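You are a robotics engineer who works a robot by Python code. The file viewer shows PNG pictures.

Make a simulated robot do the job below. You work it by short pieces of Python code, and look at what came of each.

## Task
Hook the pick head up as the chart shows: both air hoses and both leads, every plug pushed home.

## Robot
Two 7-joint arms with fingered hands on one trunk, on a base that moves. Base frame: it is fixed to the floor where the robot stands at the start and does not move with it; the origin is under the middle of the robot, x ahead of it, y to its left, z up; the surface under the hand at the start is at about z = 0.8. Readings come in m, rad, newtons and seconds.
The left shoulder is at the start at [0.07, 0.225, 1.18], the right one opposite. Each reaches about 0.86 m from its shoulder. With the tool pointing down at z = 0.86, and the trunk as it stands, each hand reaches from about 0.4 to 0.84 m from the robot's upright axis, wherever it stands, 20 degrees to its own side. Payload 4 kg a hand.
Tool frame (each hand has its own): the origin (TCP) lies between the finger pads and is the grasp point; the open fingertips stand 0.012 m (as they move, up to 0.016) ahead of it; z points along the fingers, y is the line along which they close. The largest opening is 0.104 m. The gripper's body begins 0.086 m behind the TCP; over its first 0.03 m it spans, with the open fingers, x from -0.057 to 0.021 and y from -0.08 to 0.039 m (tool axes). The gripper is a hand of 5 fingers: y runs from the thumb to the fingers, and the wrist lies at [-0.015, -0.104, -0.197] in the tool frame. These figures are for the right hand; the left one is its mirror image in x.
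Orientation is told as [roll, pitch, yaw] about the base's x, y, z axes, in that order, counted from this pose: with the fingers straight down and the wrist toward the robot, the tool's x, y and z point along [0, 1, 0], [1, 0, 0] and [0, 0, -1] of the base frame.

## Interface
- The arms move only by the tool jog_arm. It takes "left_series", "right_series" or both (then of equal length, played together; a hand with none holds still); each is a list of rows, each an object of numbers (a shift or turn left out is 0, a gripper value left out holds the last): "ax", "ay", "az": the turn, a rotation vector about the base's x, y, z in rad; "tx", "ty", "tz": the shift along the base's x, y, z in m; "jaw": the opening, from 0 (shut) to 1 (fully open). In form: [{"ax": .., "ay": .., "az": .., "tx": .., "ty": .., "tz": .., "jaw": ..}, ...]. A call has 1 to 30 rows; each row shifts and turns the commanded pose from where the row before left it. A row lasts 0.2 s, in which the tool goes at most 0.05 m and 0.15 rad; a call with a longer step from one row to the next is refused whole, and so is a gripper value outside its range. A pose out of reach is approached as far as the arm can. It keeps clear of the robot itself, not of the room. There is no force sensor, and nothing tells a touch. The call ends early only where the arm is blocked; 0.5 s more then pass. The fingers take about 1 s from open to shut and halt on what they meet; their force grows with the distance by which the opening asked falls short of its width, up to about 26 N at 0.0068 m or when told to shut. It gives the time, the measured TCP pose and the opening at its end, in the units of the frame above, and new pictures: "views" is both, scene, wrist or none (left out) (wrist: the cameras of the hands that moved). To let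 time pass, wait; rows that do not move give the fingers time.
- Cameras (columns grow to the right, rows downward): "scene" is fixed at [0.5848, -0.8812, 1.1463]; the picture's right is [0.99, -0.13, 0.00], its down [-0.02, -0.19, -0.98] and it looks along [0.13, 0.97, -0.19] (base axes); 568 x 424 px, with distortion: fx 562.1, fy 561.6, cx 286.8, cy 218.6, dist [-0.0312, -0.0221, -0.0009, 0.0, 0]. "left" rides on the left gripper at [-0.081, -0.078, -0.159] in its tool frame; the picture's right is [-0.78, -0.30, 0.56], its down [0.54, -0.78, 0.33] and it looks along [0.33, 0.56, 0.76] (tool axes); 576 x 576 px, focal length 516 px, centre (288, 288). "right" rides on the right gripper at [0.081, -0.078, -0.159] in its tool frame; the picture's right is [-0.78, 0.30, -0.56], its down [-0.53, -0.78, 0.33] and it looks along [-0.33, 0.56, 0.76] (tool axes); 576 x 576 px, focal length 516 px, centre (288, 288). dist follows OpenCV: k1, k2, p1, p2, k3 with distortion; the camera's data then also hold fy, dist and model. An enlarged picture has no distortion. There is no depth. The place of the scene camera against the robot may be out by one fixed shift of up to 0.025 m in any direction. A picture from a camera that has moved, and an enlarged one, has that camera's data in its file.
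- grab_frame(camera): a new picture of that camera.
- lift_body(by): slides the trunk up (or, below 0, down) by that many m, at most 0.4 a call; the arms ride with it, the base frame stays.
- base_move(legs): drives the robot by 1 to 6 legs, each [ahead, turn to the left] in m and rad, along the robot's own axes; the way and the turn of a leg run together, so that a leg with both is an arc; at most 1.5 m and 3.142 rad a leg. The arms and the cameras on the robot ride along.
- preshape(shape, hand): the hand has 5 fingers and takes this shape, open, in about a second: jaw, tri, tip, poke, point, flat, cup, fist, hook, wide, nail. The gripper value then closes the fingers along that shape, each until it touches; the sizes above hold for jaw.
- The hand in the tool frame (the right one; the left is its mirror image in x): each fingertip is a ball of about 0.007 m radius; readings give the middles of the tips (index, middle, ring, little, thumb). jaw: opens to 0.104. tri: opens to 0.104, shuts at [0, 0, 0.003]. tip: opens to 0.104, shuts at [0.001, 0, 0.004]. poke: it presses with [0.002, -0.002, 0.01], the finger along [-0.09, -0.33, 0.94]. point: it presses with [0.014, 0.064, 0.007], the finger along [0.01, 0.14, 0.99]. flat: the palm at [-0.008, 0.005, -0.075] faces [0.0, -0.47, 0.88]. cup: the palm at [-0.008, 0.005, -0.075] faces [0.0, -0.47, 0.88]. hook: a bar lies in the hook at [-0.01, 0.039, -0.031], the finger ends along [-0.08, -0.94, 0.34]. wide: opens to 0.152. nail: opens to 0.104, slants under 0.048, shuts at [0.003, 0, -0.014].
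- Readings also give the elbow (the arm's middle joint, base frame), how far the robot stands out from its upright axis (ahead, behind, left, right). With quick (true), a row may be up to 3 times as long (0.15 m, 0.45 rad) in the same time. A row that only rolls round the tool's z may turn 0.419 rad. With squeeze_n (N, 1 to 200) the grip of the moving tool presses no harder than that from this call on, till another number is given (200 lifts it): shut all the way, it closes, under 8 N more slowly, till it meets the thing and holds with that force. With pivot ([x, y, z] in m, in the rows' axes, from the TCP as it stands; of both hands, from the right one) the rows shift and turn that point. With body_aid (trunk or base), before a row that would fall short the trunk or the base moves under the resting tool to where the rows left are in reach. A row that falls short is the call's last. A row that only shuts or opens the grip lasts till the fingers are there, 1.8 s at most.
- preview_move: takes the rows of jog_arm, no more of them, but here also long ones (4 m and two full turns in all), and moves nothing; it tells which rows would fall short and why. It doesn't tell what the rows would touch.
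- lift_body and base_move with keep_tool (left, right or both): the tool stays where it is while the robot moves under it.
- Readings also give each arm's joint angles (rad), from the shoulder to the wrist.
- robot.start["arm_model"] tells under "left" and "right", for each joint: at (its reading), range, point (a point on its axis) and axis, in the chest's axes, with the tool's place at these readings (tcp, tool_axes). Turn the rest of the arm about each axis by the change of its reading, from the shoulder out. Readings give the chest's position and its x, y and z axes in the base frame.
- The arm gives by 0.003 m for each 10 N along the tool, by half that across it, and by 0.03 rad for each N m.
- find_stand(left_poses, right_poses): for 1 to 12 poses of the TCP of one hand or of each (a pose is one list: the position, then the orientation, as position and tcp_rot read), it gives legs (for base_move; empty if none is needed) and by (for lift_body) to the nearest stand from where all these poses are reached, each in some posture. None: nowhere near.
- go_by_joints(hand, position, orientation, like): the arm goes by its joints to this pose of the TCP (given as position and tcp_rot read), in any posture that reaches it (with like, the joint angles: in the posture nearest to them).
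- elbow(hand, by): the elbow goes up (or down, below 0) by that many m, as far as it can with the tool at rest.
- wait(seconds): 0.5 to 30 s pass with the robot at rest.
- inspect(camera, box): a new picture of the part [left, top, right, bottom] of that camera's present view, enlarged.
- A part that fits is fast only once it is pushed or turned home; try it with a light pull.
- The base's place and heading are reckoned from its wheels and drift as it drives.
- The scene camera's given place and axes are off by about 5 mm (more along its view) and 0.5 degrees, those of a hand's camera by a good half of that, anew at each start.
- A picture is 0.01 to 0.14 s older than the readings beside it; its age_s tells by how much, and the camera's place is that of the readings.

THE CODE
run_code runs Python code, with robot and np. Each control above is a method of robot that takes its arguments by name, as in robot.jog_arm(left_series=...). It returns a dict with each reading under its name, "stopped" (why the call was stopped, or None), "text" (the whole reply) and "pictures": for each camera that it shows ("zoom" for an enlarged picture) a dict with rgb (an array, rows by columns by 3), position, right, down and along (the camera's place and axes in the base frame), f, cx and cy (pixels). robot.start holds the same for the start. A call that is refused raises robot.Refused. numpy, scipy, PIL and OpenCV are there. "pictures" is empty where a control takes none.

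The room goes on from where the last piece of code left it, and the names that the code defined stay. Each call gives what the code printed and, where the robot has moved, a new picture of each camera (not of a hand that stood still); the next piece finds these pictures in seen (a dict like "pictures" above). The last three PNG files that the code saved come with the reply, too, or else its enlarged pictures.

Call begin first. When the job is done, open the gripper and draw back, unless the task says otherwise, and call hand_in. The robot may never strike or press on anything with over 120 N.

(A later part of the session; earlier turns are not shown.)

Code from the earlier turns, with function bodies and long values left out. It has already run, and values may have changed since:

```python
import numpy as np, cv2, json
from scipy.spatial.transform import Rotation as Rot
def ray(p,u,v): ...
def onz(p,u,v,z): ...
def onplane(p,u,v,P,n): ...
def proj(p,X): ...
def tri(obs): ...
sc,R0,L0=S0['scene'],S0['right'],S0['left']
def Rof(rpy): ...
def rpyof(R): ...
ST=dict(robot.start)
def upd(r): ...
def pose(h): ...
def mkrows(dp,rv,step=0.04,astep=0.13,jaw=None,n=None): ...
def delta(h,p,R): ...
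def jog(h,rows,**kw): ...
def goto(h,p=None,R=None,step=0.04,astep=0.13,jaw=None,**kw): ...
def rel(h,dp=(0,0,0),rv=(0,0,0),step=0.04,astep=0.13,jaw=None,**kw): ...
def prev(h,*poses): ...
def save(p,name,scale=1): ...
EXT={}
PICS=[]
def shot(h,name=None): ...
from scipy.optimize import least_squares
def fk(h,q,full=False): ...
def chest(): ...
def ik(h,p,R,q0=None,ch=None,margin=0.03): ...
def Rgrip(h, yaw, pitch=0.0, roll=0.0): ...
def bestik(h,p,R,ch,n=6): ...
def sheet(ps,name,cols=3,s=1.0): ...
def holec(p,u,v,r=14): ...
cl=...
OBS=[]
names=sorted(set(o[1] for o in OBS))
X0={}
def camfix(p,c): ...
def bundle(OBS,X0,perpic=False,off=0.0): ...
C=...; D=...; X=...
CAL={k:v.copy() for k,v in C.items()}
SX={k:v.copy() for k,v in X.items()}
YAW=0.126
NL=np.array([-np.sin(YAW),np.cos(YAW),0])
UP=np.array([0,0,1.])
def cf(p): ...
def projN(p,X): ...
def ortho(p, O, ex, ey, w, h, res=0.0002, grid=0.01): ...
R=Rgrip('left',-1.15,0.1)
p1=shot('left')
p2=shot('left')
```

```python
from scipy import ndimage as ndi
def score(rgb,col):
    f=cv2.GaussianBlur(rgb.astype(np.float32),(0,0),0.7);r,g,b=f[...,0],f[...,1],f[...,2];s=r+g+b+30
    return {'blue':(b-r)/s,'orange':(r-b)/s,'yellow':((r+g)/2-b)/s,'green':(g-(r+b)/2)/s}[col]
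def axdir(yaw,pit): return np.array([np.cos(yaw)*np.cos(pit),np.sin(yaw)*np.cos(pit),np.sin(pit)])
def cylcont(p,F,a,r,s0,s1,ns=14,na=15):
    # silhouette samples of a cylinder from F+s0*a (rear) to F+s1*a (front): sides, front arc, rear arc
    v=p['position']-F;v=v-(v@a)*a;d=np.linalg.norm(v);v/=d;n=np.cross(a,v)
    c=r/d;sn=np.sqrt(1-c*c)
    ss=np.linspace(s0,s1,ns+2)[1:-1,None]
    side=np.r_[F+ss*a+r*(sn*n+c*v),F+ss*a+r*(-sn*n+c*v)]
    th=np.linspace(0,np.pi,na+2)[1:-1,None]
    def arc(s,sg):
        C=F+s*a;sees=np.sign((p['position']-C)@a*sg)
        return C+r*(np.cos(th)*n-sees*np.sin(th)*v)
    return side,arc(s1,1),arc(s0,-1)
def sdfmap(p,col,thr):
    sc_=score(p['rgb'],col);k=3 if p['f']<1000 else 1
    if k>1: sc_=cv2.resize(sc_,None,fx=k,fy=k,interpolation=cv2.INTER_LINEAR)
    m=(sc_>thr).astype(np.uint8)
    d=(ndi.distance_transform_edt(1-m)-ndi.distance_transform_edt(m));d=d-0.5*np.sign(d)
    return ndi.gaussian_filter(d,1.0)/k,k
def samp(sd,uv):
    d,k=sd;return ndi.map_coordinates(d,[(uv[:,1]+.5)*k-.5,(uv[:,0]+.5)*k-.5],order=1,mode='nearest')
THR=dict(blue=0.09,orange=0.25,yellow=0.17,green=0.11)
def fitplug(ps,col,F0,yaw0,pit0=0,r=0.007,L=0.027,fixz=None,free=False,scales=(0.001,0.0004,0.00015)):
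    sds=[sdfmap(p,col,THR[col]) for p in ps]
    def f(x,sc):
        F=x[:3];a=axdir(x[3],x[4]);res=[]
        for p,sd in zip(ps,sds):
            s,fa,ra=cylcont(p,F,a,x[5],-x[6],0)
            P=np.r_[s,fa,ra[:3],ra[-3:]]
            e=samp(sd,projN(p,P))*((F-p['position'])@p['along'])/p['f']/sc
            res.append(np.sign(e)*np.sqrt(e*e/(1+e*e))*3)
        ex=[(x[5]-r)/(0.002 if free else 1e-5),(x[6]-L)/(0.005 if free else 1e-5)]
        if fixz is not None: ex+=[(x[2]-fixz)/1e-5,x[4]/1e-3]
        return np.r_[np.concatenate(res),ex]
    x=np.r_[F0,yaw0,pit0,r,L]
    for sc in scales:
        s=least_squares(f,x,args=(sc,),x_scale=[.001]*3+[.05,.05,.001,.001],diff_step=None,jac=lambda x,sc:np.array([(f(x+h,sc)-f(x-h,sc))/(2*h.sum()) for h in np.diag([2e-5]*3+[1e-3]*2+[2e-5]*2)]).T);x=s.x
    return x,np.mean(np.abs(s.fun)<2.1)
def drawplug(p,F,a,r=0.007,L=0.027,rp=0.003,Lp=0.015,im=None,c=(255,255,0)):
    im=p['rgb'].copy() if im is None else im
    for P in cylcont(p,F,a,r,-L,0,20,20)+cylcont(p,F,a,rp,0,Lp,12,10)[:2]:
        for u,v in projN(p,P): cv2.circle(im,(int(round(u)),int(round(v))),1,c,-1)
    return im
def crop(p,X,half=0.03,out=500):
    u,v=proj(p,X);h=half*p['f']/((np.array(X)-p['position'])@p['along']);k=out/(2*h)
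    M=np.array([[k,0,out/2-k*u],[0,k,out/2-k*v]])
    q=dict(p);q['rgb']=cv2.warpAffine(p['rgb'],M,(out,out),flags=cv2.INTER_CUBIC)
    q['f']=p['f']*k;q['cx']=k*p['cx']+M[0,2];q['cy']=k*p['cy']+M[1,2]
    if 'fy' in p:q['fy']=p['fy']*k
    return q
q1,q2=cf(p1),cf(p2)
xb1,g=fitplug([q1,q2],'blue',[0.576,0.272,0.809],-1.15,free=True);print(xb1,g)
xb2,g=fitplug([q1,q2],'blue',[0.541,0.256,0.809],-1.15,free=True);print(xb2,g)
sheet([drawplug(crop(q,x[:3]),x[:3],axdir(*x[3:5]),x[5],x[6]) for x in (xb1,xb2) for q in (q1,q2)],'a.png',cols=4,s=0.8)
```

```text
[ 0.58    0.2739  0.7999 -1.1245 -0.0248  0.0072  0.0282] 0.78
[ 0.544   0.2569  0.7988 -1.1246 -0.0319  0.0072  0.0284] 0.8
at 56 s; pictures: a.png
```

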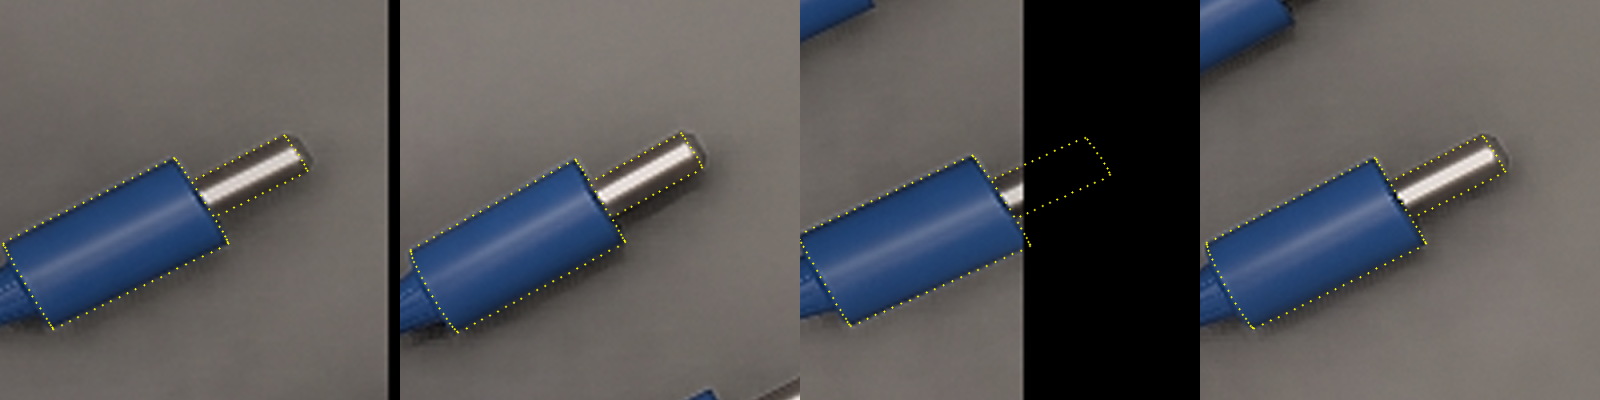

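```python
def zoom(cam,X,half=0.03):
    b=cf(shot(cam)) if cam!='scene' else cf(dict(sc,cam='scene'))
    if cam!='scene': PICS.pop()
    u,v=proj(b,X);H,W=b['rgb'].shape[:2]
    h=max(half*b['f']/((np.array(X)-b['position'])@b['along']),H/12)
    hx=h*W/H
    u=np.clip(u,hx,W-hx);v=np.clip(v,h,H-h)
    r=robot.inspect(camera=cam,box=[int(round(u-hx)),int(round(v-h)),int(round(u+hx)),int(round(v+h))])
    p=dict(r['pictures']['zoom']);p['cam']=cam
    if cam!='scene':p['tcp']=pose(cam)
    return p
def zbox(cam,box):
    p=dict(robot.inspect(camera=cam,box=box)['pictures']['zoom']);p['cam']=cam;return p
zs=[zbox('scene',b) for b in ([260,190,355,261],[310,235,405,306],[385,285,505,380])]
sheet(zs,'a.png',cols=3)
for z in zs: print(z['f'],z['cx'],z['cy'],z['position'],z['along'])
```

```text
3327.2 161.1 169.6 [ 0.5848 -0.8812  1.1463] [ 0.1309  0.9736 -0.1869]
3323.2 -135.1 -97.3 [ 0.5848 -0.8812  1.1463] [ 0.1309  0.9736 -0.1869]
2450.9 -410.6 -290.4 [ 0.5848 -0.8812  1.1463] [ 0.1309  0.9736 -0.1869]
at 56 s; pictures: a.png
```

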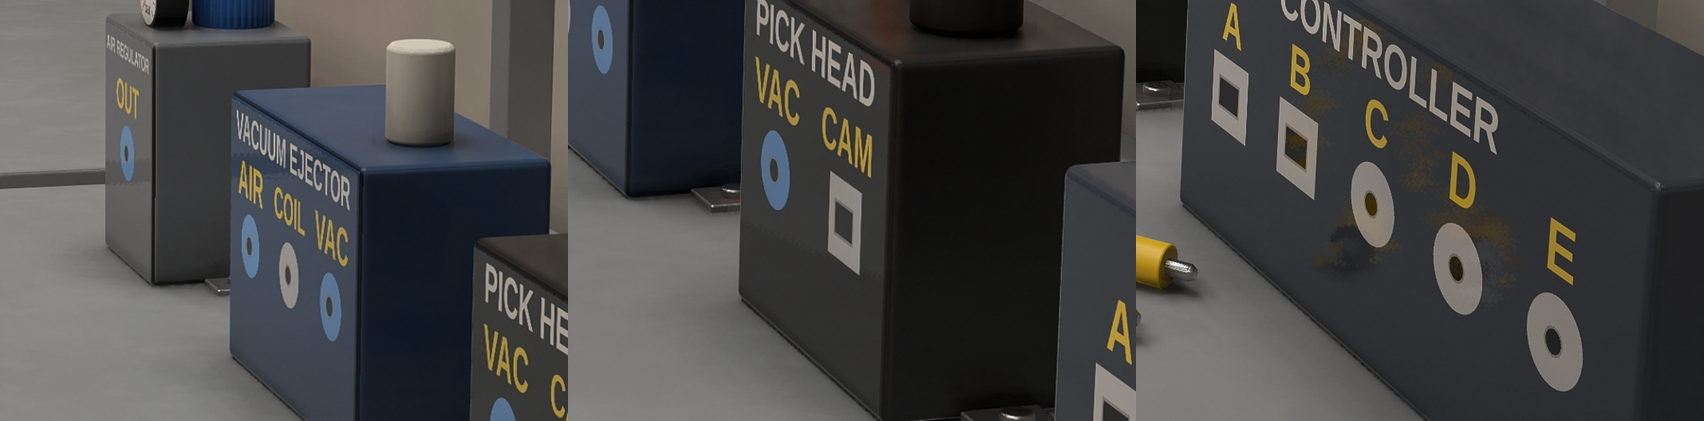

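```python
for z in zs: PICS.append(z);z['i']=len(PICS)-1
cl2={zs[0]['i']:dict(OUT=(127,154),AIR=(250,246),COIL=(289,275),VAC=(330,307)),zs[1]['i']:dict(PV=(206,170),CAM=(276,222)),zs[2]['i']:dict(A=(93,97),B=(160,147),C=(235,205),D=(320,268),E=(417,341)),
 p1['i']:dict(OUT=(159,157),AIR=(376,59),COIL=(451,25)),p2['i']:dict(OUT=(96,110))}
def blobc(p,u,v,r=45):
    # centre of the bright ring, filled
    im=p['rgb'].astype(np.float32).max(2);x0,y0=max(0,int(u)-r),max(0,int(v)-r)
    pt=cv2.GaussianBlur(im[y0:int(v)+r,x0:int(u)+r],(0,0),0.8)
    return pt
for i,d in cl2.items():
    for n,(u,v) in d.items():
        r=holec(PICS[i],u,v,r=22 if PICS[i]['cam']=='scene' else 14)
        if r is None or np.linalg.norm(r[0]-(u,v))>3: print('bad',i,n,r);r=(np.array([u,v],float),)
        OBS.append((i,n,r[0]))
OBS=[o for o in OBS if not(o[1]=='E' and o[0]==21)]
BOX=dict(OUT=('R',0),AIR=('V',.05),COIL=('V',0),VAC=('V',-.05),PV=('P',.056),CAM=('P',0),A=('C',.045),B=('C',0),C=('C',-.045),D=('C',-.09),E=('C',-.135))
def bundle2(OBS,extra={}):
    pics=sorted(set(o[0] for o in OBS));hp=[i for i in pics if PICS[i]['cam']!='scene'];en=list(extra)
    def un(x):
        C={'left':x[:6],'right':x[6:12],'scene':x[12:18]};z,yaw=x[18:20];bx=dict(zip('RVPC',x[20:28].reshape(4,2)))
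        nl=np.array([-np.sin(yaw),np.cos(yaw),0])
        X={n:np.r_[bx[b],z]+o*nl*(x[28] if b=='P' else 1) for n,(b,o) in BOX.items()}
        for k,n in enumerate(en):X[n]=x[29+3*k:32+3*k]
        return C,X,yaw,dict(zip(hp,x[29+3*len(en):].reshape(-1,6)))
    def f(x):
        C,X,yaw,D=un(x)
        Q={i:camfix(PICS[i],C[PICS[i]['cam']]+D.get(i,0)) for i in pics}
        res=[(proj(Q[i],X[n])-uv)/(0.6 if PICS[i]['cam']=='scene' else 0.25) for i,n,uv in OBS]
        return np.r_[np.concatenate(res),x[:12]/np.tile([.003]*3+[.005]*3,2),x[12:18]/np.array([.015]*3+[.009]*3),(np.array(list(D.values()))/np.array([.0005]*3+[.0015]*3)).ravel()]
    x0=np.r_[CAL['left'],CAL['right'],CAL['scene'],0.851,0.126,SX['OUT'][:2],SX['COIL'][:2],SX['CAM'][:2],SX['B'][:2],1,np.ravel([extra[n] for n in en]),np.zeros(6*len(hp))]
    s=least_squares(f,x0,x_scale=0.001)
    sd=np.sqrt(np.diag(np.linalg.inv(s.jac.T@s.jac)))
    return un(s.x),s.fun[:2*len(OBS)].reshape(-1,2),sd[:29],s.x[28]
(C,X,yaw,D),res,sd,k=bundle2(OBS)
print(C,X,yaw,k,res.std(),sd);print([(o[0],o[1],r.round(1)) for o,r in zip(OBS,res) if abs(r).max()>1.5])
CAL.update({k:v.copy() for k,v in C.items()});SX.update(X);YAW=yaw;NA=np.array([np.cos(YAW),np.sin(YAW),0]);NL=np.array([-np.sin(YAW),np.cos(YAW),0])
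z=zoom('scene',[0.56,0.27,0.81],0.04)
q1,q2,q3=camfix(p1,CAL['left']+D[p1['i']]),camfix(p2,CAL['left']+D[p2['i']]),cf(z)
xb1,g=fitplug([q1,q2,q3],'blue',[0.576,0.272,0.809],-1.125,free=True);print(xb1,g)
xb2,g=fitplug([q1,q2,q3],'blue',[0.541,0.256,0.809],-1.125,free=True);print(xb2,g)
sheet([drawplug(crop(q,x[:3]),x[:3],axdir(*x[3:5]),x[5],x[6]) for x in (xb1,xb2) for q in (q1,q2,q3)],'a.png',cols=3,s=0.8)
```

```text
{'left': array([ 0.0005,  0.0012, -0.0005, -0.0006, -0.0029, -0.0047]), 'right': array([-0.0001,  0.0036, -0.0005,  0.0031,  0.0032, -0.0038]), 'scene': array([ 0.011 ,  0.0211,  0.0134, -0.0085, -0.0008, -0.0007])} {'OUT': array([0.7685, 0.5255, 0.8498]), 'AIR': array([0.792 , 0.3369, 0.8498]), 'COIL': array([0.7982, 0.2873, 0.8498]), 'VAC': array([0.8044, 0.2377, 0.8498]), 'PV': array([0.8258, 0.0669, 0.8498]), 'CAM': array([0.8328, 0.0113, 0.8498]), 'A': array([ 0.854 , -0.1594,  0.8498]), 'B': array([ 0.8596, -0.204 ,  0.8498]), 'C': array([ 0.8652, -0.2487,  0.8498]), 'D': array([ 0.8708, -0.2933,  0.8498]), 'E': array([ 0.8764, -0.338 ,  0.8498])} 0.12461188341878304 1.000486391099523 0.21949592547630414 [0.0014 0.0012 0.0009 0.0022 0.002  0.0013 0.0014 0.0014 0.0009 0.0024 0.0026 0.0016 0.003  0.0034 0.0019 0.0023 0.0024 0.0083 0.0013 0.0018 0.001  0.0009
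 0.0007 0.0008 0.0007 0.0008 0.0008 0.0009 0.0037]
[]
[ 0.5772  0.2717  0.808  -1.1333 -0.0056  0.0069  0.0279] 0.4899328859060403
[ 0.5418  0.255   0.8076 -1.1297 -0.0102  0.0074  0.0267] 0.4563758389261745
at 56 s; pictures: a.png
```

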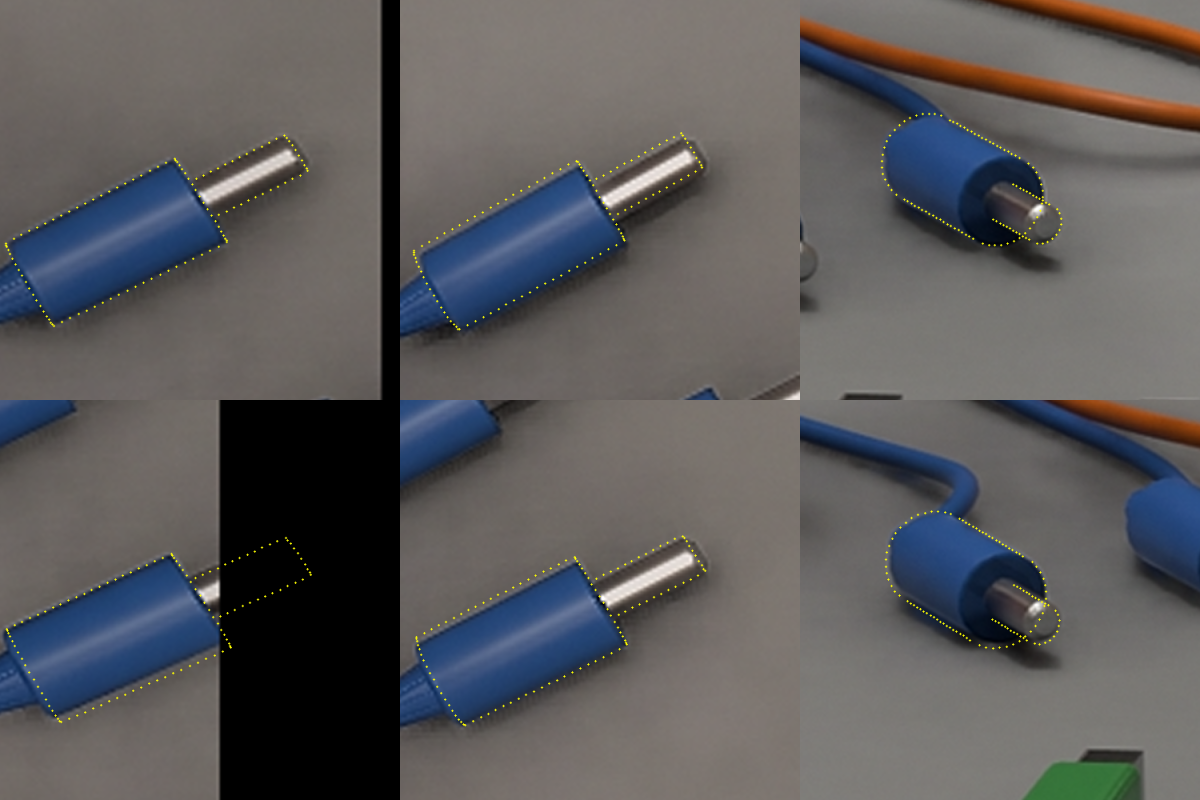

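```python
for h in ('left','right'):
    ts=[];rs=[]
    for p in PICS:
        if p['cam']==h and 'tcp' in p:
            P,R=p['tcp'];ts.append(R.T@(p['position']-P));rs.append(R.T@np.c_[p['right'],p['down'],p['along']])
    EXT[h]=(np.mean(ts,0),Rot.from_matrix(np.array(rs)).mean().as_matrix());print(h,EXT[h][0],np.std(ts,0))
def tcp_from_cam(p):
    t,E=EXT[p['cam']];R=np.c_[p['right'],p['down'],p['along']]@E.T
    R=Rot.from_matrix(R).as_matrix()
    return p['position']-R@t,R
def best_pose(h):
    p=shot(h);PICS.pop();P1,R1=tcp_from_cam(p);P2,R2=pose(h)
    return (P1+P2)/2,Rot.from_matrix(np.array([R1,R2])).mean().as_matrix()
CMD={}
def sync(h): CMD[h]=best_pose(h)
def go(h,p=None,R=None,step=0.04,astep=0.13,jaw=None,quiet=False,**kw):
    P0,Rc=CMD[h];p=P0 if p is None else np.array(p,float);R=Rc if R is None else R
    r=jog(h,mkrows(p-P0,Rot.from_matrix(R@Rc.T).as_rotvec(),step,astep,jaw),**kw)
    CMD[h]=(p,R);e,a=delta(h,p,R)
    if r.get('stopped') or np.linalg.norm(e)>0.006: print('!! off',e,a,r['text'][:200]);sync(h)
    elif not quiet: print(h,'cmd-read mm',(e*1000).round(1),a.round(3))
    return r
def mv(h,dp,**kw): return go(h,CMD[h][0]+np.array(dp),**kw)
def grip(h,jaw,**kw):
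    r=jog(h,[{'jaw':float(jaw)}],**kw);print('width',r[h+'_grip_width'],np.array(r[h+'_fingertips'])[[0,1,4]].tolist());return r
sync('left');sync('right')
a=axdir(-1.131,0);G=np.array([0.5772,0.2717,0.807])-0.018*a;Rg=Rgrip('left',-1.131,0.12)
grip('left',0.29)
go('left',[G[0],G[1],0.86],Rg)
go('left',[G[0],G[1],0.835],Rg,step=0.015)
p=shot('left');z=zoom('scene',G+[0,0,0.015],0.04)
x,g=fitplug([cf(p)],'blue',[0.5772,0.2717,0.807],-1.131,L=0.028,fixz=0.807);print(x,g)
sheet([drawplug(crop(cf(p),G,0.045),x[:3],axdir(*x[3:5])),z],'a.png',cols=2)
```

```text
left [-0.0804 -0.0792 -0.1601] [0.0006 0.0008 0.0008]
right [ 0.0796 -0.0775 -0.1587] [0.0013 0.0007 0.001 ]
width 0.0296 [[-0.0083, 0.0212, 0.0044], [0.0082, 0.0231, 0.0037], [0.0005, -0.0227, 0.0031]]
left cmd-read mm [ 0.8 -0.5 -0.7] [-0.004 -0.003  0.002]
left cmd-read mm [ 2.4 -1.1  0.5] [-0.005 -0.001  0.004]
[ 0.5768  0.2715  0.807  -1.1319  0.0001  0.007   0.028 ] 0.7547169811320755
at 58 s; pictures: scene, left, a.png
```

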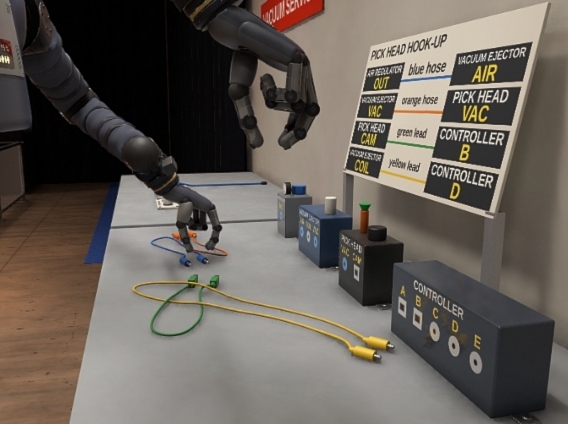

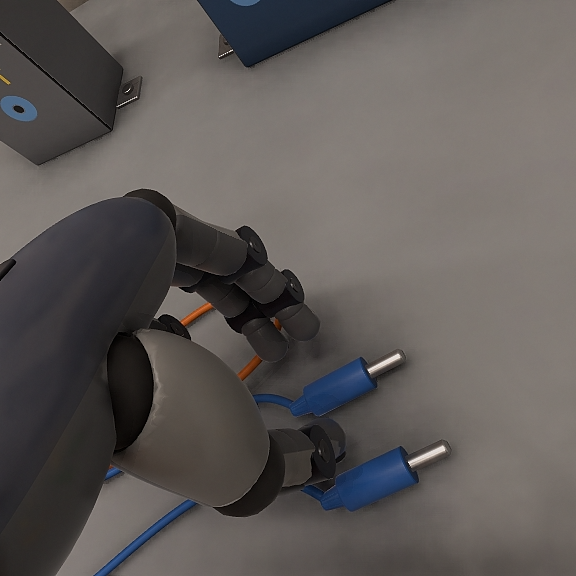

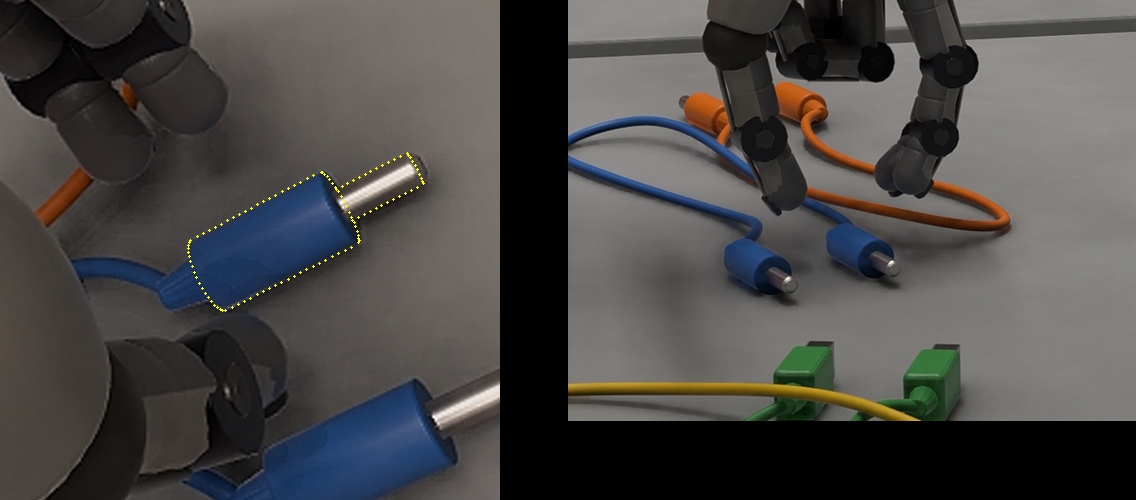

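```python
P,R=best_pose('left');print(CMD['left'][0]-P)
go('left',[G[0]+0.001,G[1]-0.0005,0.8125],Rg,step=0.008)
z0=zoom('scene',G+[0,0,0.015],0.04)
grip('left',0.0,squeeze_n=200)
p=shot('left');z=zoom('scene',G+[0,0,0.015],0.04)
print(best_pose('left')[0])
sheet([z0,crop(cf(p),G,0.045),z],'a.png',cols=3)
```

```text
[ 0.0021 -0.001   0.0001]
left cmd-read mm [ 1.5 -1.9 -0.8] [-0.007  0.001  0.004]
width 0.0123 [[-0.0076, 0.0118, 0.0035], [0.0092, 0.0133, 0.0027], [-0.0002, -0.0106, 0.0021]]
[0.5696 0.2887 0.8126]
at 61 s; pictures: scene, left, a.png
```

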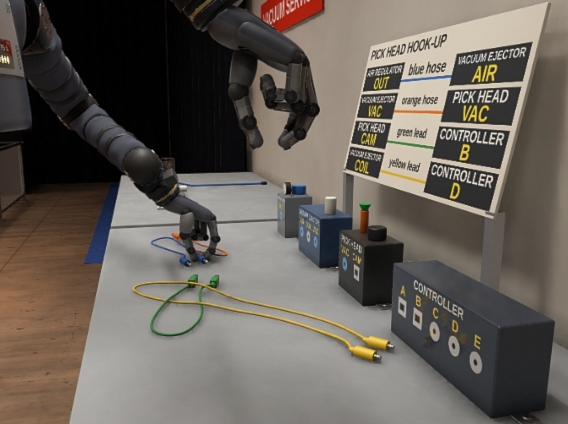

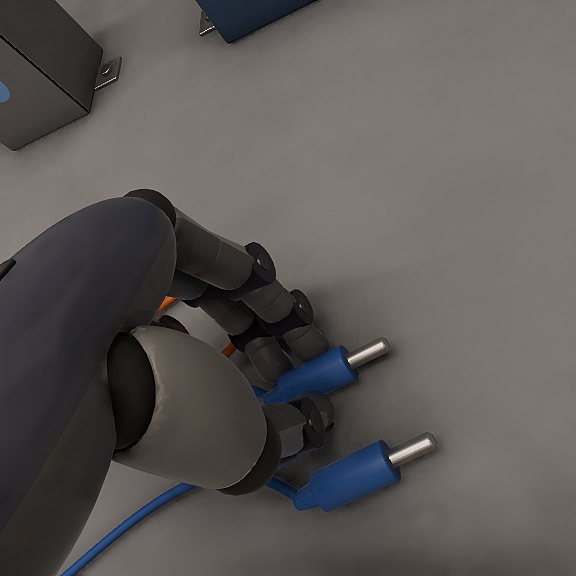

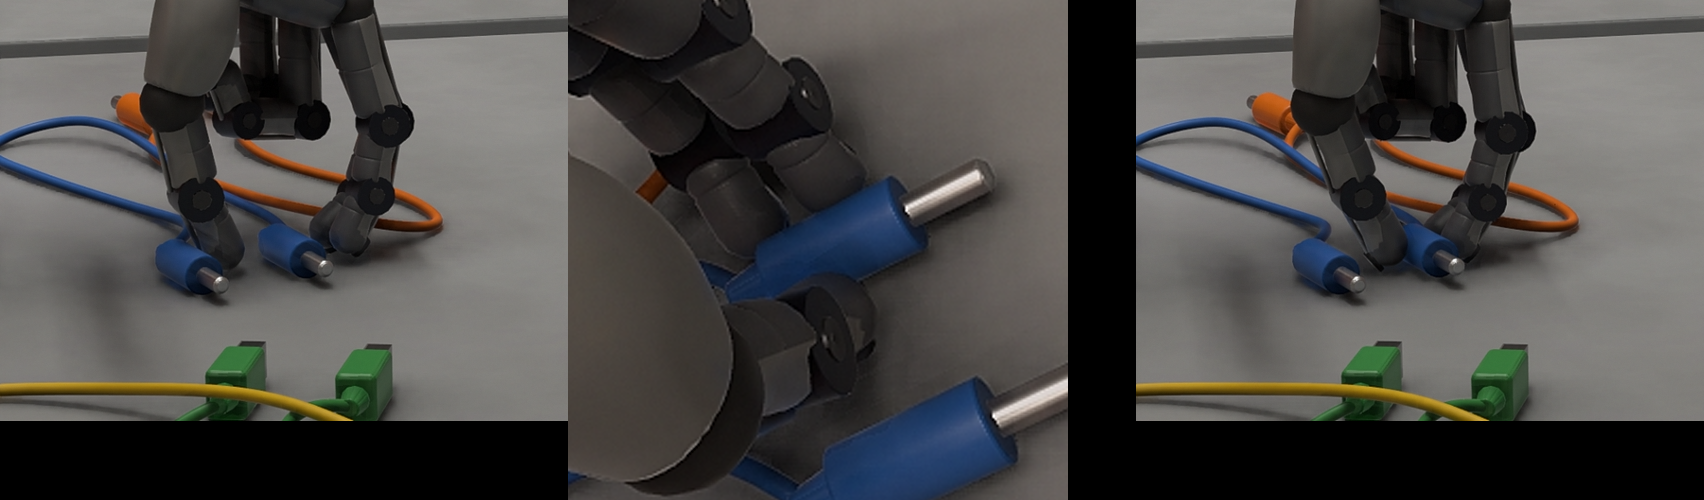

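```python
zA=zoom('left',G+0.01*a,0.03)
mv('left',[0,0,0.02],step=0.006)
zB=zoom('left',G+0.01*a+[0,0,0.02],0.03)
mv('left',[0,0,0.025],step=0.01)
zC=zoom('left',G+0.01*a+[0,0,0.045],0.03)
z=zoom('scene',G+[0,0,0.04],0.04)
print(ST['left_grip_width'],ST['left_fingertips'])
sheet([zA,zB,zC,z],'a.png',cols=4,s=0.75)
```

```text
left cmd-read mm [ 0.9 -2.3  1.6] [-0.006 -0.001  0.004]
left cmd-read mm [ 1.8 -1.4 -0.1] [-0.003 -0.003  0.001]
0.0094 [[-0.0087, 0.0124, 0.0037], [0.0104, 0.0124, 0.0033], [0.0246, -0.0044, -0.0647], [0.0364, -0.0062, -0.0703], [-0.0011, -0.0095, 0.0019]]
at 64 s; pictures: scene, left, a.png
```

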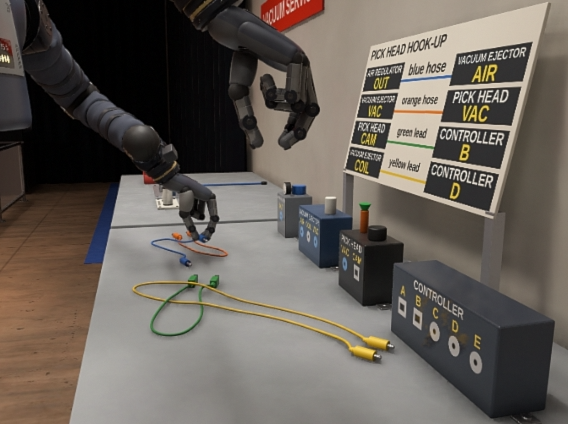

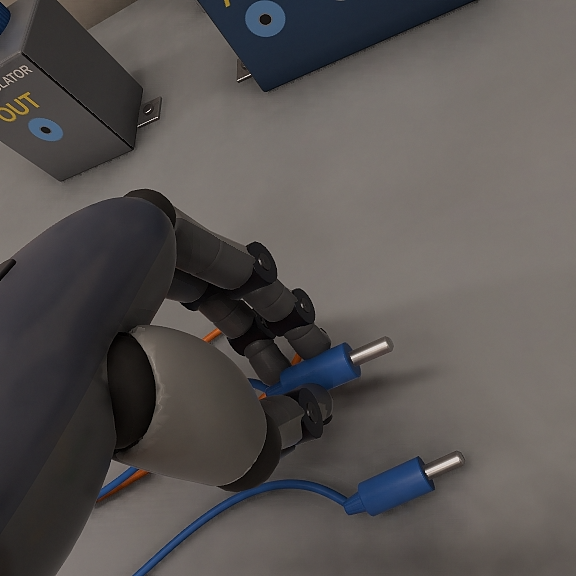

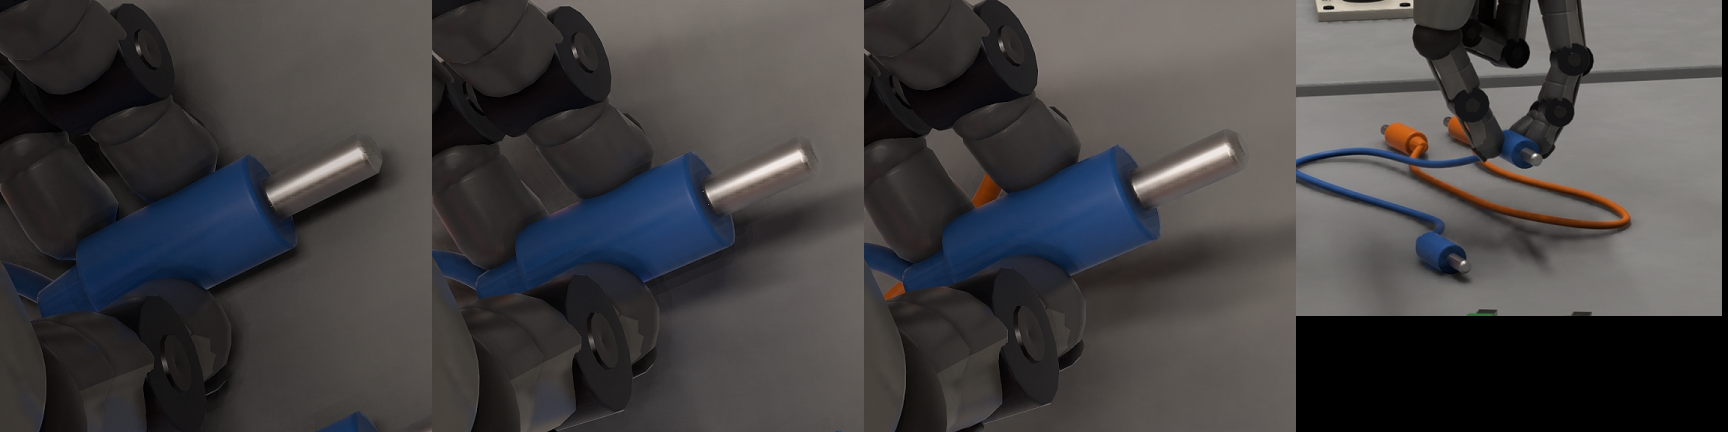

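```python
upd(robot.wait(seconds=3))
zD=zoom('left',G+0.01*a+[0,0,0.045],0.03);print(ST['left_grip_width'],ST['left_fingertips'])
z2=zoom('scene',G+[0,0,0.04],0.04)
sheet([zC,zD,z,z2],'a.png',cols=4,s=0.75)
x,g=fitplug([cf(zD),cf(z2)],'blue',[0.5772,0.2717,0.852],-1.131,L=0.028);print(x,g)
sheet([drawplug(q,x[:3],axdir(*x[3:5])) for q in (cf(zD),cf(z2))],'b.png',cols=2)
```

```text
0.0094 [[-0.0087, 0.0124, 0.0037], [0.0104, 0.0124, 0.0033], [0.0246, -0.0044, -0.0647], [0.0364, -0.0062, -0.0703], [-0.0011, -0.0095, 0.0019]]
[ 0.5765  0.2698  0.8544 -1.1967  0.0193  0.007   0.028 ] 0.4
at 67 s; pictures: scene, a.png, b.png
```

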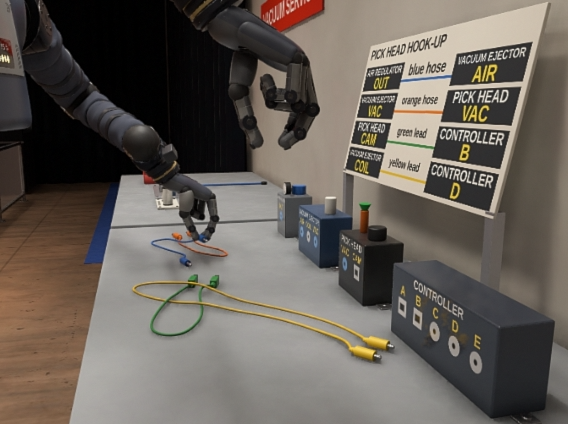

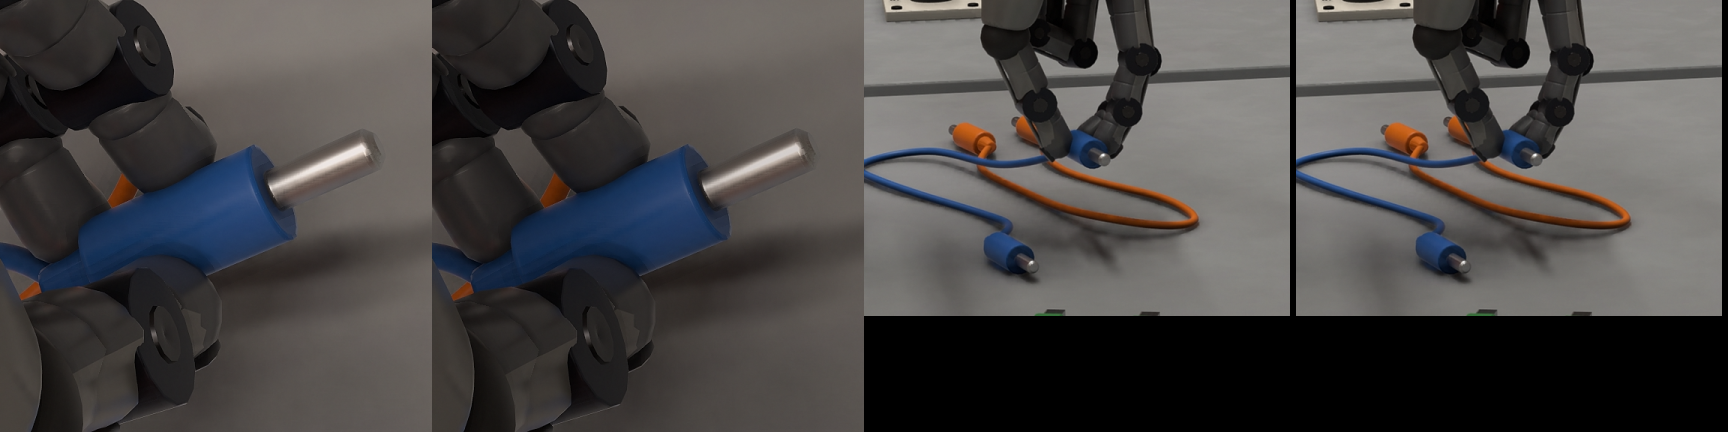

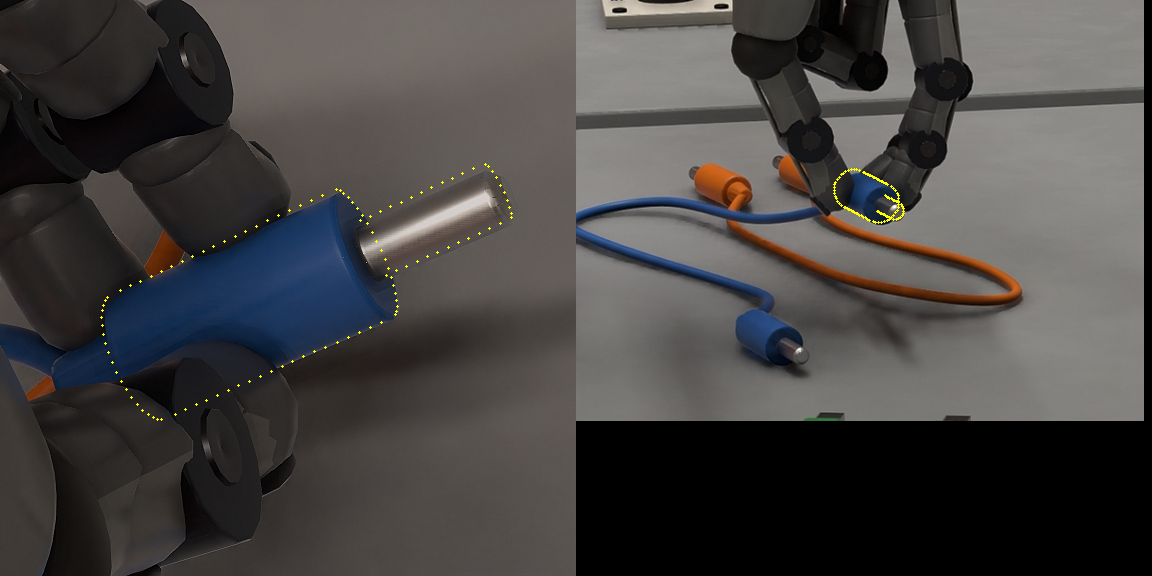

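```python
P,R=best_pose('left')
IH=dict(F=R.T@(x[:3]-P),a=R.T@axdir(*x[3:5]));print(IH)
def toolfor(h,IH,F,adir,roll=0.0):
    # tool pose that puts the plug's front at F along adir, closing line level
    at=IH['a']/np.linalg.norm(IH['a']);yt=np.array([0,1.,0])-at[1]*at;yt/=np.linalg.norm(yt)
    yw=np.cross(UP,adir);yw/=np.linalg.norm(yw)
    if h=='right':yw=-yw
    Rw=np.c_[adir,yw,np.cross(adir,yw)]@np.c_[at,yt,np.cross(at,yt)].T
    Rw=Rot.from_rotvec(np.array(adir)*roll).as_matrix()@Rw
    return np.array(F)-Rw@IH['F'],Rw
Pt,Rt=toolfor('left',IH,SX['OUT']-0.09*NA,NA);print(Pt,rpyof(Rt))
print(prev('left',(Pt+[0,0,0.02],Rt),(Pt+0.09*NA,Rt))['text'][:300])
mv('left',[0,0,0.02])
go('left',Pt+[0,0,0.02],Rt,step=0.02,astep=0.1)
go('left',Pt,Rt,step=0.01)
p=shot('left')
Fw=SX['OUT']-0.09*NA
zo=zoom('left',Fw,0.025);zs_=zoom('scene',Fw+0.04*NA,0.04)
sheet([drawplug(cf(q),Fw,NA,L=0.028) for q in (zo,zs_)],'a.png',cols=2)
print(ST['left_joint angles'],ST['left_grip_width'],proj(cf(p),SX['OUT']))
```

```text
{'F': array([-0.0205, -0.0017,  0.0055]), 'a': array([-0.9933, -0.0645,  0.0956])}
[0.6583 0.5121 0.8533] [-0.096  0.     1.76 ]
every row is in reach
left fingertips at the last pose, as now bent (base frame): [[0.754, 0.537, 0.85], [0.735, 0.534, 0.849], [0.717, 0.513, 0.915], [0.705, 0.509, 0.92], [0.75, 0.515, 0.851]]
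left cmd-read mm [ 4.4 -0.9 -1.7] [-0.006 -0.002  0.001]
left cmd-read mm [ 1.5 -0.6  2.9] [-0.005 -0.004  0.002]
left cmd-read mm [ 0.2 -0.6  0.4] [-0.004 -0.004 -0.   ]
[0.449, 0.988, -0.684, 1.564, 0.45, -1.705, 2.149] 0.0094 [606.7265 244.6143]
at 72 s; pictures: scene, left, a.png
```

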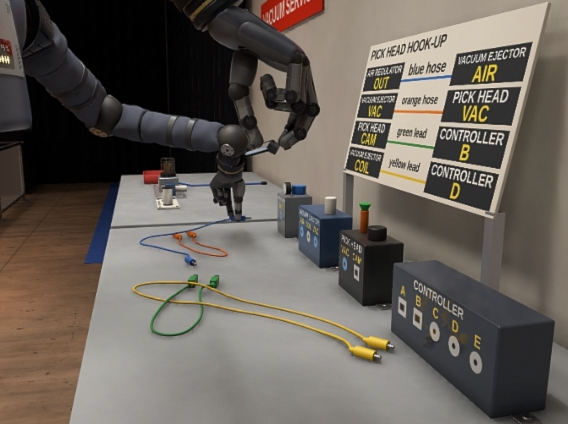

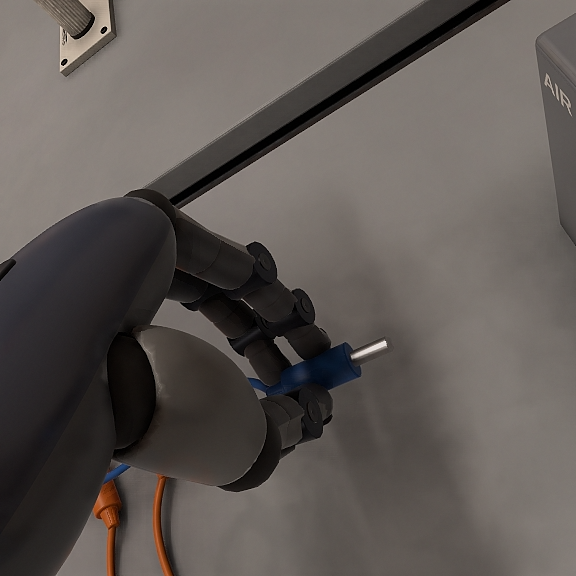

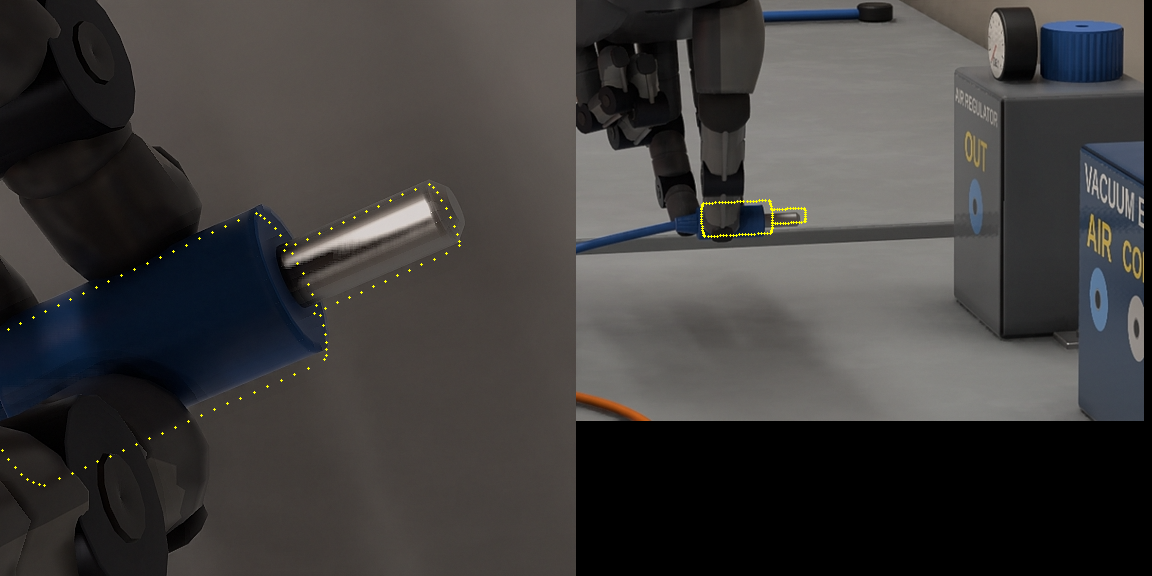

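```python
def autoobs(p,names=None,tol=7):
    q=cf(p);out=[]
    for n in (names or SX):
        if n not in BOX: continue
        u,v=proj(q,SX[n]);H,W=p['rgb'].shape[:2]
        d=(SX[n]-q['position'])
        if not(16<u<W-16 and 16<v<H-16) or d@q['along']<0 or d@NA/np.linalg.norm(d)<0.12: continue
        # match the ring pattern in the plane of the face
        res=0.0002;o=ortho(q,SX[n],-NL,UP,0.044,0.044,res,grid=0).astype(np.float32).max(2)
        a=(np.arange(131)-65)*res;xx,yy=np.meshgrid(a,a)
        if n in('A','B','CAM'): t=((abs(xx)<0.012)&(abs(yy)<0.012)&~((abs(xx)<0.0068)&(abs(yy)<0.0048)))
        else: t=(np.hypot(xx,yy)<0.012)&(np.hypot(xx,yy)>0.0036)
        t=cv2.GaussianBlur(t.astype(np.float32),(0,0),1.5)
        m=cv2.matchTemplate(o,t,cv2.TM_CCOEFF_NORMED);iy,ix=np.unravel_index(m.argmax(),m.shape)
        if m.max()<0.85 or not(0<ix<m.shape[1]-1 and 0<iy<m.shape[0]-1): continue
        sub=lambda l,c,r:0.5*(l-r)/(l-2*c+r)
        dx=(ix+sub(*m[iy,ix-1:ix+2])+65-o.shape[1]/2)*res;dy=(iy+sub(*m[iy-1:iy+2,ix])+65-o.shape[0]/2)*res
        out.append((p.get('i'),n,proj(q,SX[n]-dx*NL-dy*UP)))
    return out
print(autoobs(PICS[11]),[o for o in OBS if o[0]==11])
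V=[([0.64,0.50,0.87],Rgrip('left',0.125,0.6)),([0.64,0.42,0.88],Rgrip('left',0.0,0.6)),([0.66,0.36,0.88],Rgrip('left',-0.2,0.55)),([0.62,0.46,0.88],Rgrip('left',0.3,0.5))]
print(prev('left',*V)['text'][:300])
```

```text
[(11, 'AIR', array([424.283 , 246.1331])), (11, 'COIL', array([477.9389, 205.1981])), (11, 'VAC', array([534.8142, 161.8661]))] [(11, 'AIR', array([424.5377, 246.2194])), (11, 'COIL', array([478.0106, 205.3825])), (11, 'VAC', array([534.9811, 162.0748])), (11, 'OUT', array([246.6799, 381.8503]))]
every row is in reach
left fingertips at the last pose, as now bent (base frame): [[0.624, 0.475, 0.881], [0.608, 0.47, 0.873], [0.569, 0.44, 0.925], [0.556, 0.435, 0.925], [0.622, 0.452, 0.879]]
at 72 s; pictures: scene
```

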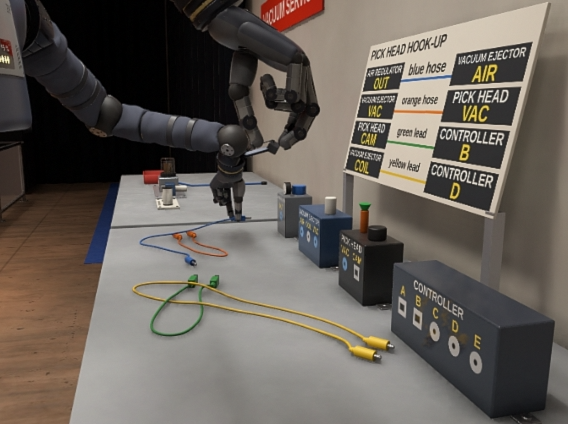

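```python
def camat(h,P,R):
    t,E=EXT[h];M=R@E
    return cf(dict(position=np.array(P)+R@t,right=M[:,0],down=M[:,1],along=M[:,2],f=516.,cx=288.,cy=288.,cam=h))
V=[([0.68,0.50,0.87],Rgrip('left',0.125,0.6)),([0.68,0.47,0.88],Rgrip('left',0.4,0.55)),([0.70,0.36,0.88],Rgrip('left',-0.2,0.55)),([0.71,0.30,0.88],Rgrip('left',0.125,0.6))]
for P,R in V: print({n:proj(camat('left',P,R),SX[n]).round() for n in ('OUT','AIR','COIL','VAC')})
print(prev('left',*V)['text'][:200])
ps=[]
for P,R in V:
    go('left',P,R,step=0.025,astep=0.1);p=shot('left');ps.append(p);o=autoobs(p);OBS+=o;print([(n,(uv-proj(cf(p),SX[n])).round(1)) for i,n,uv in o])
sheet(ps,'a.png',cols=4,s=0.7)
(C,X,yaw,D),res,sd,k=bundle2(OBS)
print(C,X,yaw,k,res.std(),sd)
```

```text
{'OUT': array([481., 313.]), 'AIR': array([869., 942.]), 'COIL': array([1111., 1332.]), 'VAC': array([1545., 2034.])}
{'OUT': array([502., 307.]), 'AIR': array([691., 938.]), 'COIL': array([ 807., 1323.]), 'VAC': array([1010., 1998.])}
{'OUT': array([267., 133.]), 'AIR': array([509., 351.]), 'COIL': array([611., 441.]), 'VAC': array([740., 557.])}
{'OUT': array([322.,  84.]), 'AIR': array([453., 307.]), 'COIL': array([508., 401.]), 'VAC': array([580., 523.])}
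every row is in reach
left fingertips at the last pose, as now bent (base frame): [[0.716, 0.314, 0.882], [0.7, 0.312, 0.872], [0.652, 0.289, 0.92], [0.639, 0.286, 0.918], [0.711, 0.292, 0.879]]
left cmd-read mm [ 2.7 -1.3 -0.9] [-0.002 -0.002 -0.   ]
[('OUT', array([4.9, 1.3]))]
left cmd-read mm [ 3.6 -0.9 -0.9] [ 0.004 -0.001 -0.   ]
[('OUT', array([5. , 0.6]))]
left cmd-read mm [2.8 0.7 0.3] [-0.    -0.002  0.001]
[('AIR', array([5.3, 0.5])), ('OUT', array([ 2.3, -0.5]))]
left cmd-read mm [-1.1 -0.5 -0.1] [ 0.002  0.    -0.005]
[('AIR', array([5. , 1.7])), ('COIL', array([5.7, 2.5])), ('OUT', array([4. , 1.1]))]
{'left': array([-0.0002,  0.0003, -0.0006,  0.0007, -0.0033, -0.0042]), 'right': array([ 0.0008,  0.0028, -0.0009,  0.003 ,  0.0034, -0.0031]), 'scene': array([ 0.0107,  0.0198,  0.0132, -0.0085,  0.0002, -0.0007])} {'OUT': array([0.7696, 0.5253, 0.8511]), 'AIR': array([0.7929, 0.3367, 0.8511]), 'COIL': array([0.7991, 0.2871, 0.8511]), 'VAC': array([0.8053, 0.2375, 0.8511]), 'PV': array([0.8265, 0.0668, 0.8511]), 'CAM': array([0.8334, 0.0111, 0.8511]), 'A': array([ 0.8545, -0.1595,  0.8511]), 'B': array([ 0.86  , -0.2041,  0.8511]), 'C': array([ 0.8656, -0.2488,  0.8511]), 'D': array([ 0.8711, -0.2935,  0.8511]), 'E': array([ 0.8767, -0.3381,  0.8511])} 0.12367911250556786 1.000658237816055 0.23924574725825115 [0.0007 0.0007 0.0008 0.0017 0.0018 0.0012 0.0013 0.0012 0.0008 0.0024 0.0025 0.0014 0.003  0.0033 0.0018 0.0023 0.0022 0.0083 0.0009 0.0016 0.0005 0.0004
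 0.0004 0.0004 0.0005 0.0005 0.0007 0.0006 0.0037]
at 78 s; pictures: scene, left, a.png
```

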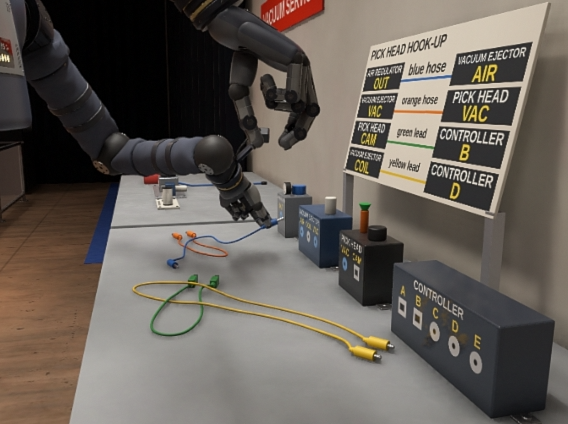

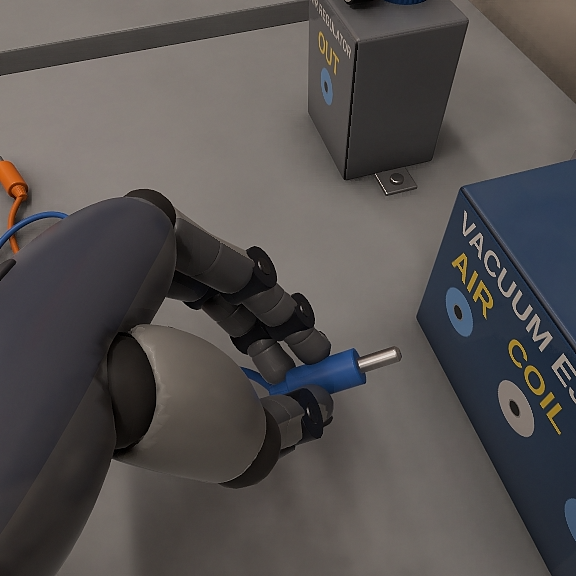

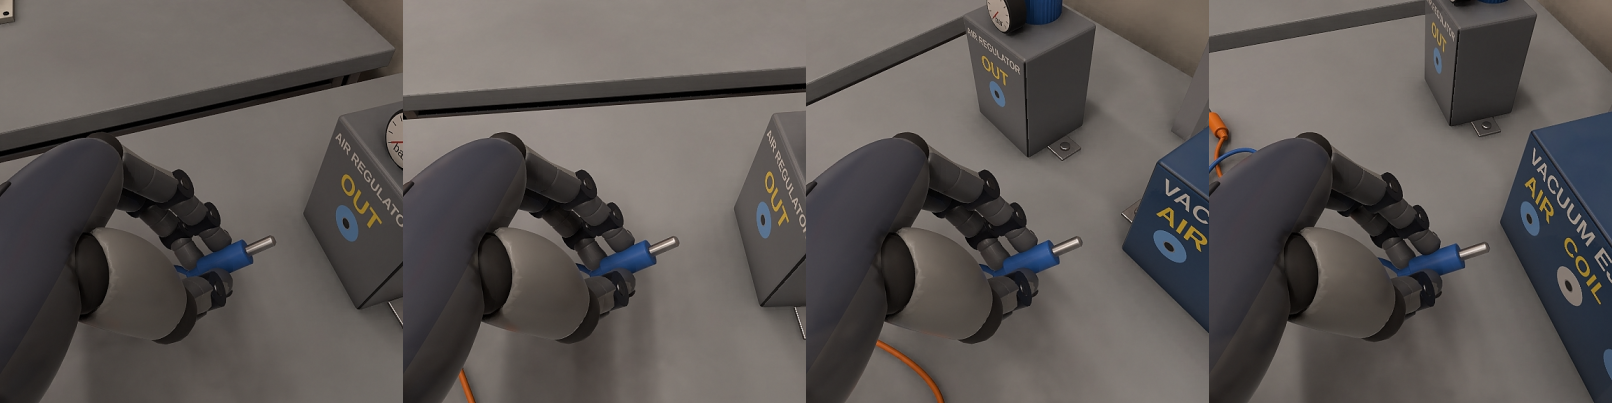

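```python
def adopt():
    global YAW,NA,NL,DD
    (C,X,yaw,DD),res,sd,k=bundle2(OBS)
    CAL.update({k:v.copy() for k,v in C.items()});SX.update(X);YAW=yaw;NA=np.array([np.cos(YAW),np.sin(YAW),0]);NL=np.array([-np.sin(YAW),np.cos(YAW),0])
    print('rms',res.std())
adopt()
print(ST['left_grip_width'],ST['left_fingertips'])
Pt,Rt=toolfor('left',IH,SX['OUT']-0.05*NA,NA)
go('left',[0.69,0.42,0.875],Rt,step=0.025,astep=0.1)
go('left',Pt,Rt,step=0.02)
Fw=SX['OUT']-0.05*NA
zo=zoom('left',Fw-0.01*NA,0.03);zs_=zoom('scene',Fw+0.02*NA,0.04)
print(ST['left_grip_width'],ST['left_fingertips'])
x,g=fitplug([cf(zo),cf(zs_)],'blue',Fw,YAW,L=0.028);print(x,g)
sheet([drawplug(crop(cf(q),Fw,0.035,700),x[:3],axdir(*x[3:5]),L=0.028) for q in (zo,zs_)],'a.png',cols=2)
```

```text
rms 0.23924574725825115
0.0073 [[-0.0087, 0.0111, 0.0039], [0.0093, 0.0119, 0.0042], [0.0254, -0.0034, -0.065], [0.0374, -0.0058, -0.0698], [-0.0011, -0.0095, 0.0019]]
left cmd-read mm [ 0.9 -1.6  2.2] [ 0.006 -0.003 -0.001]
left cmd-read mm [3.4 0.3 1.2] [ 0.004 -0.002 -0.001]
0.0066 [[-0.0087, 0.0111, 0.0039], [0.0093, 0.0119, 0.0042], [0.025, -0.0059, -0.0602], [0.036, -0.0072, -0.066], [0.0, -0.0101, 0.0029]]
[ 0.7171  0.5209  0.8437  0.0646 -0.101   0.007   0.028 ] 0.34
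at 82 s; pictures: scene, left, a.png
```

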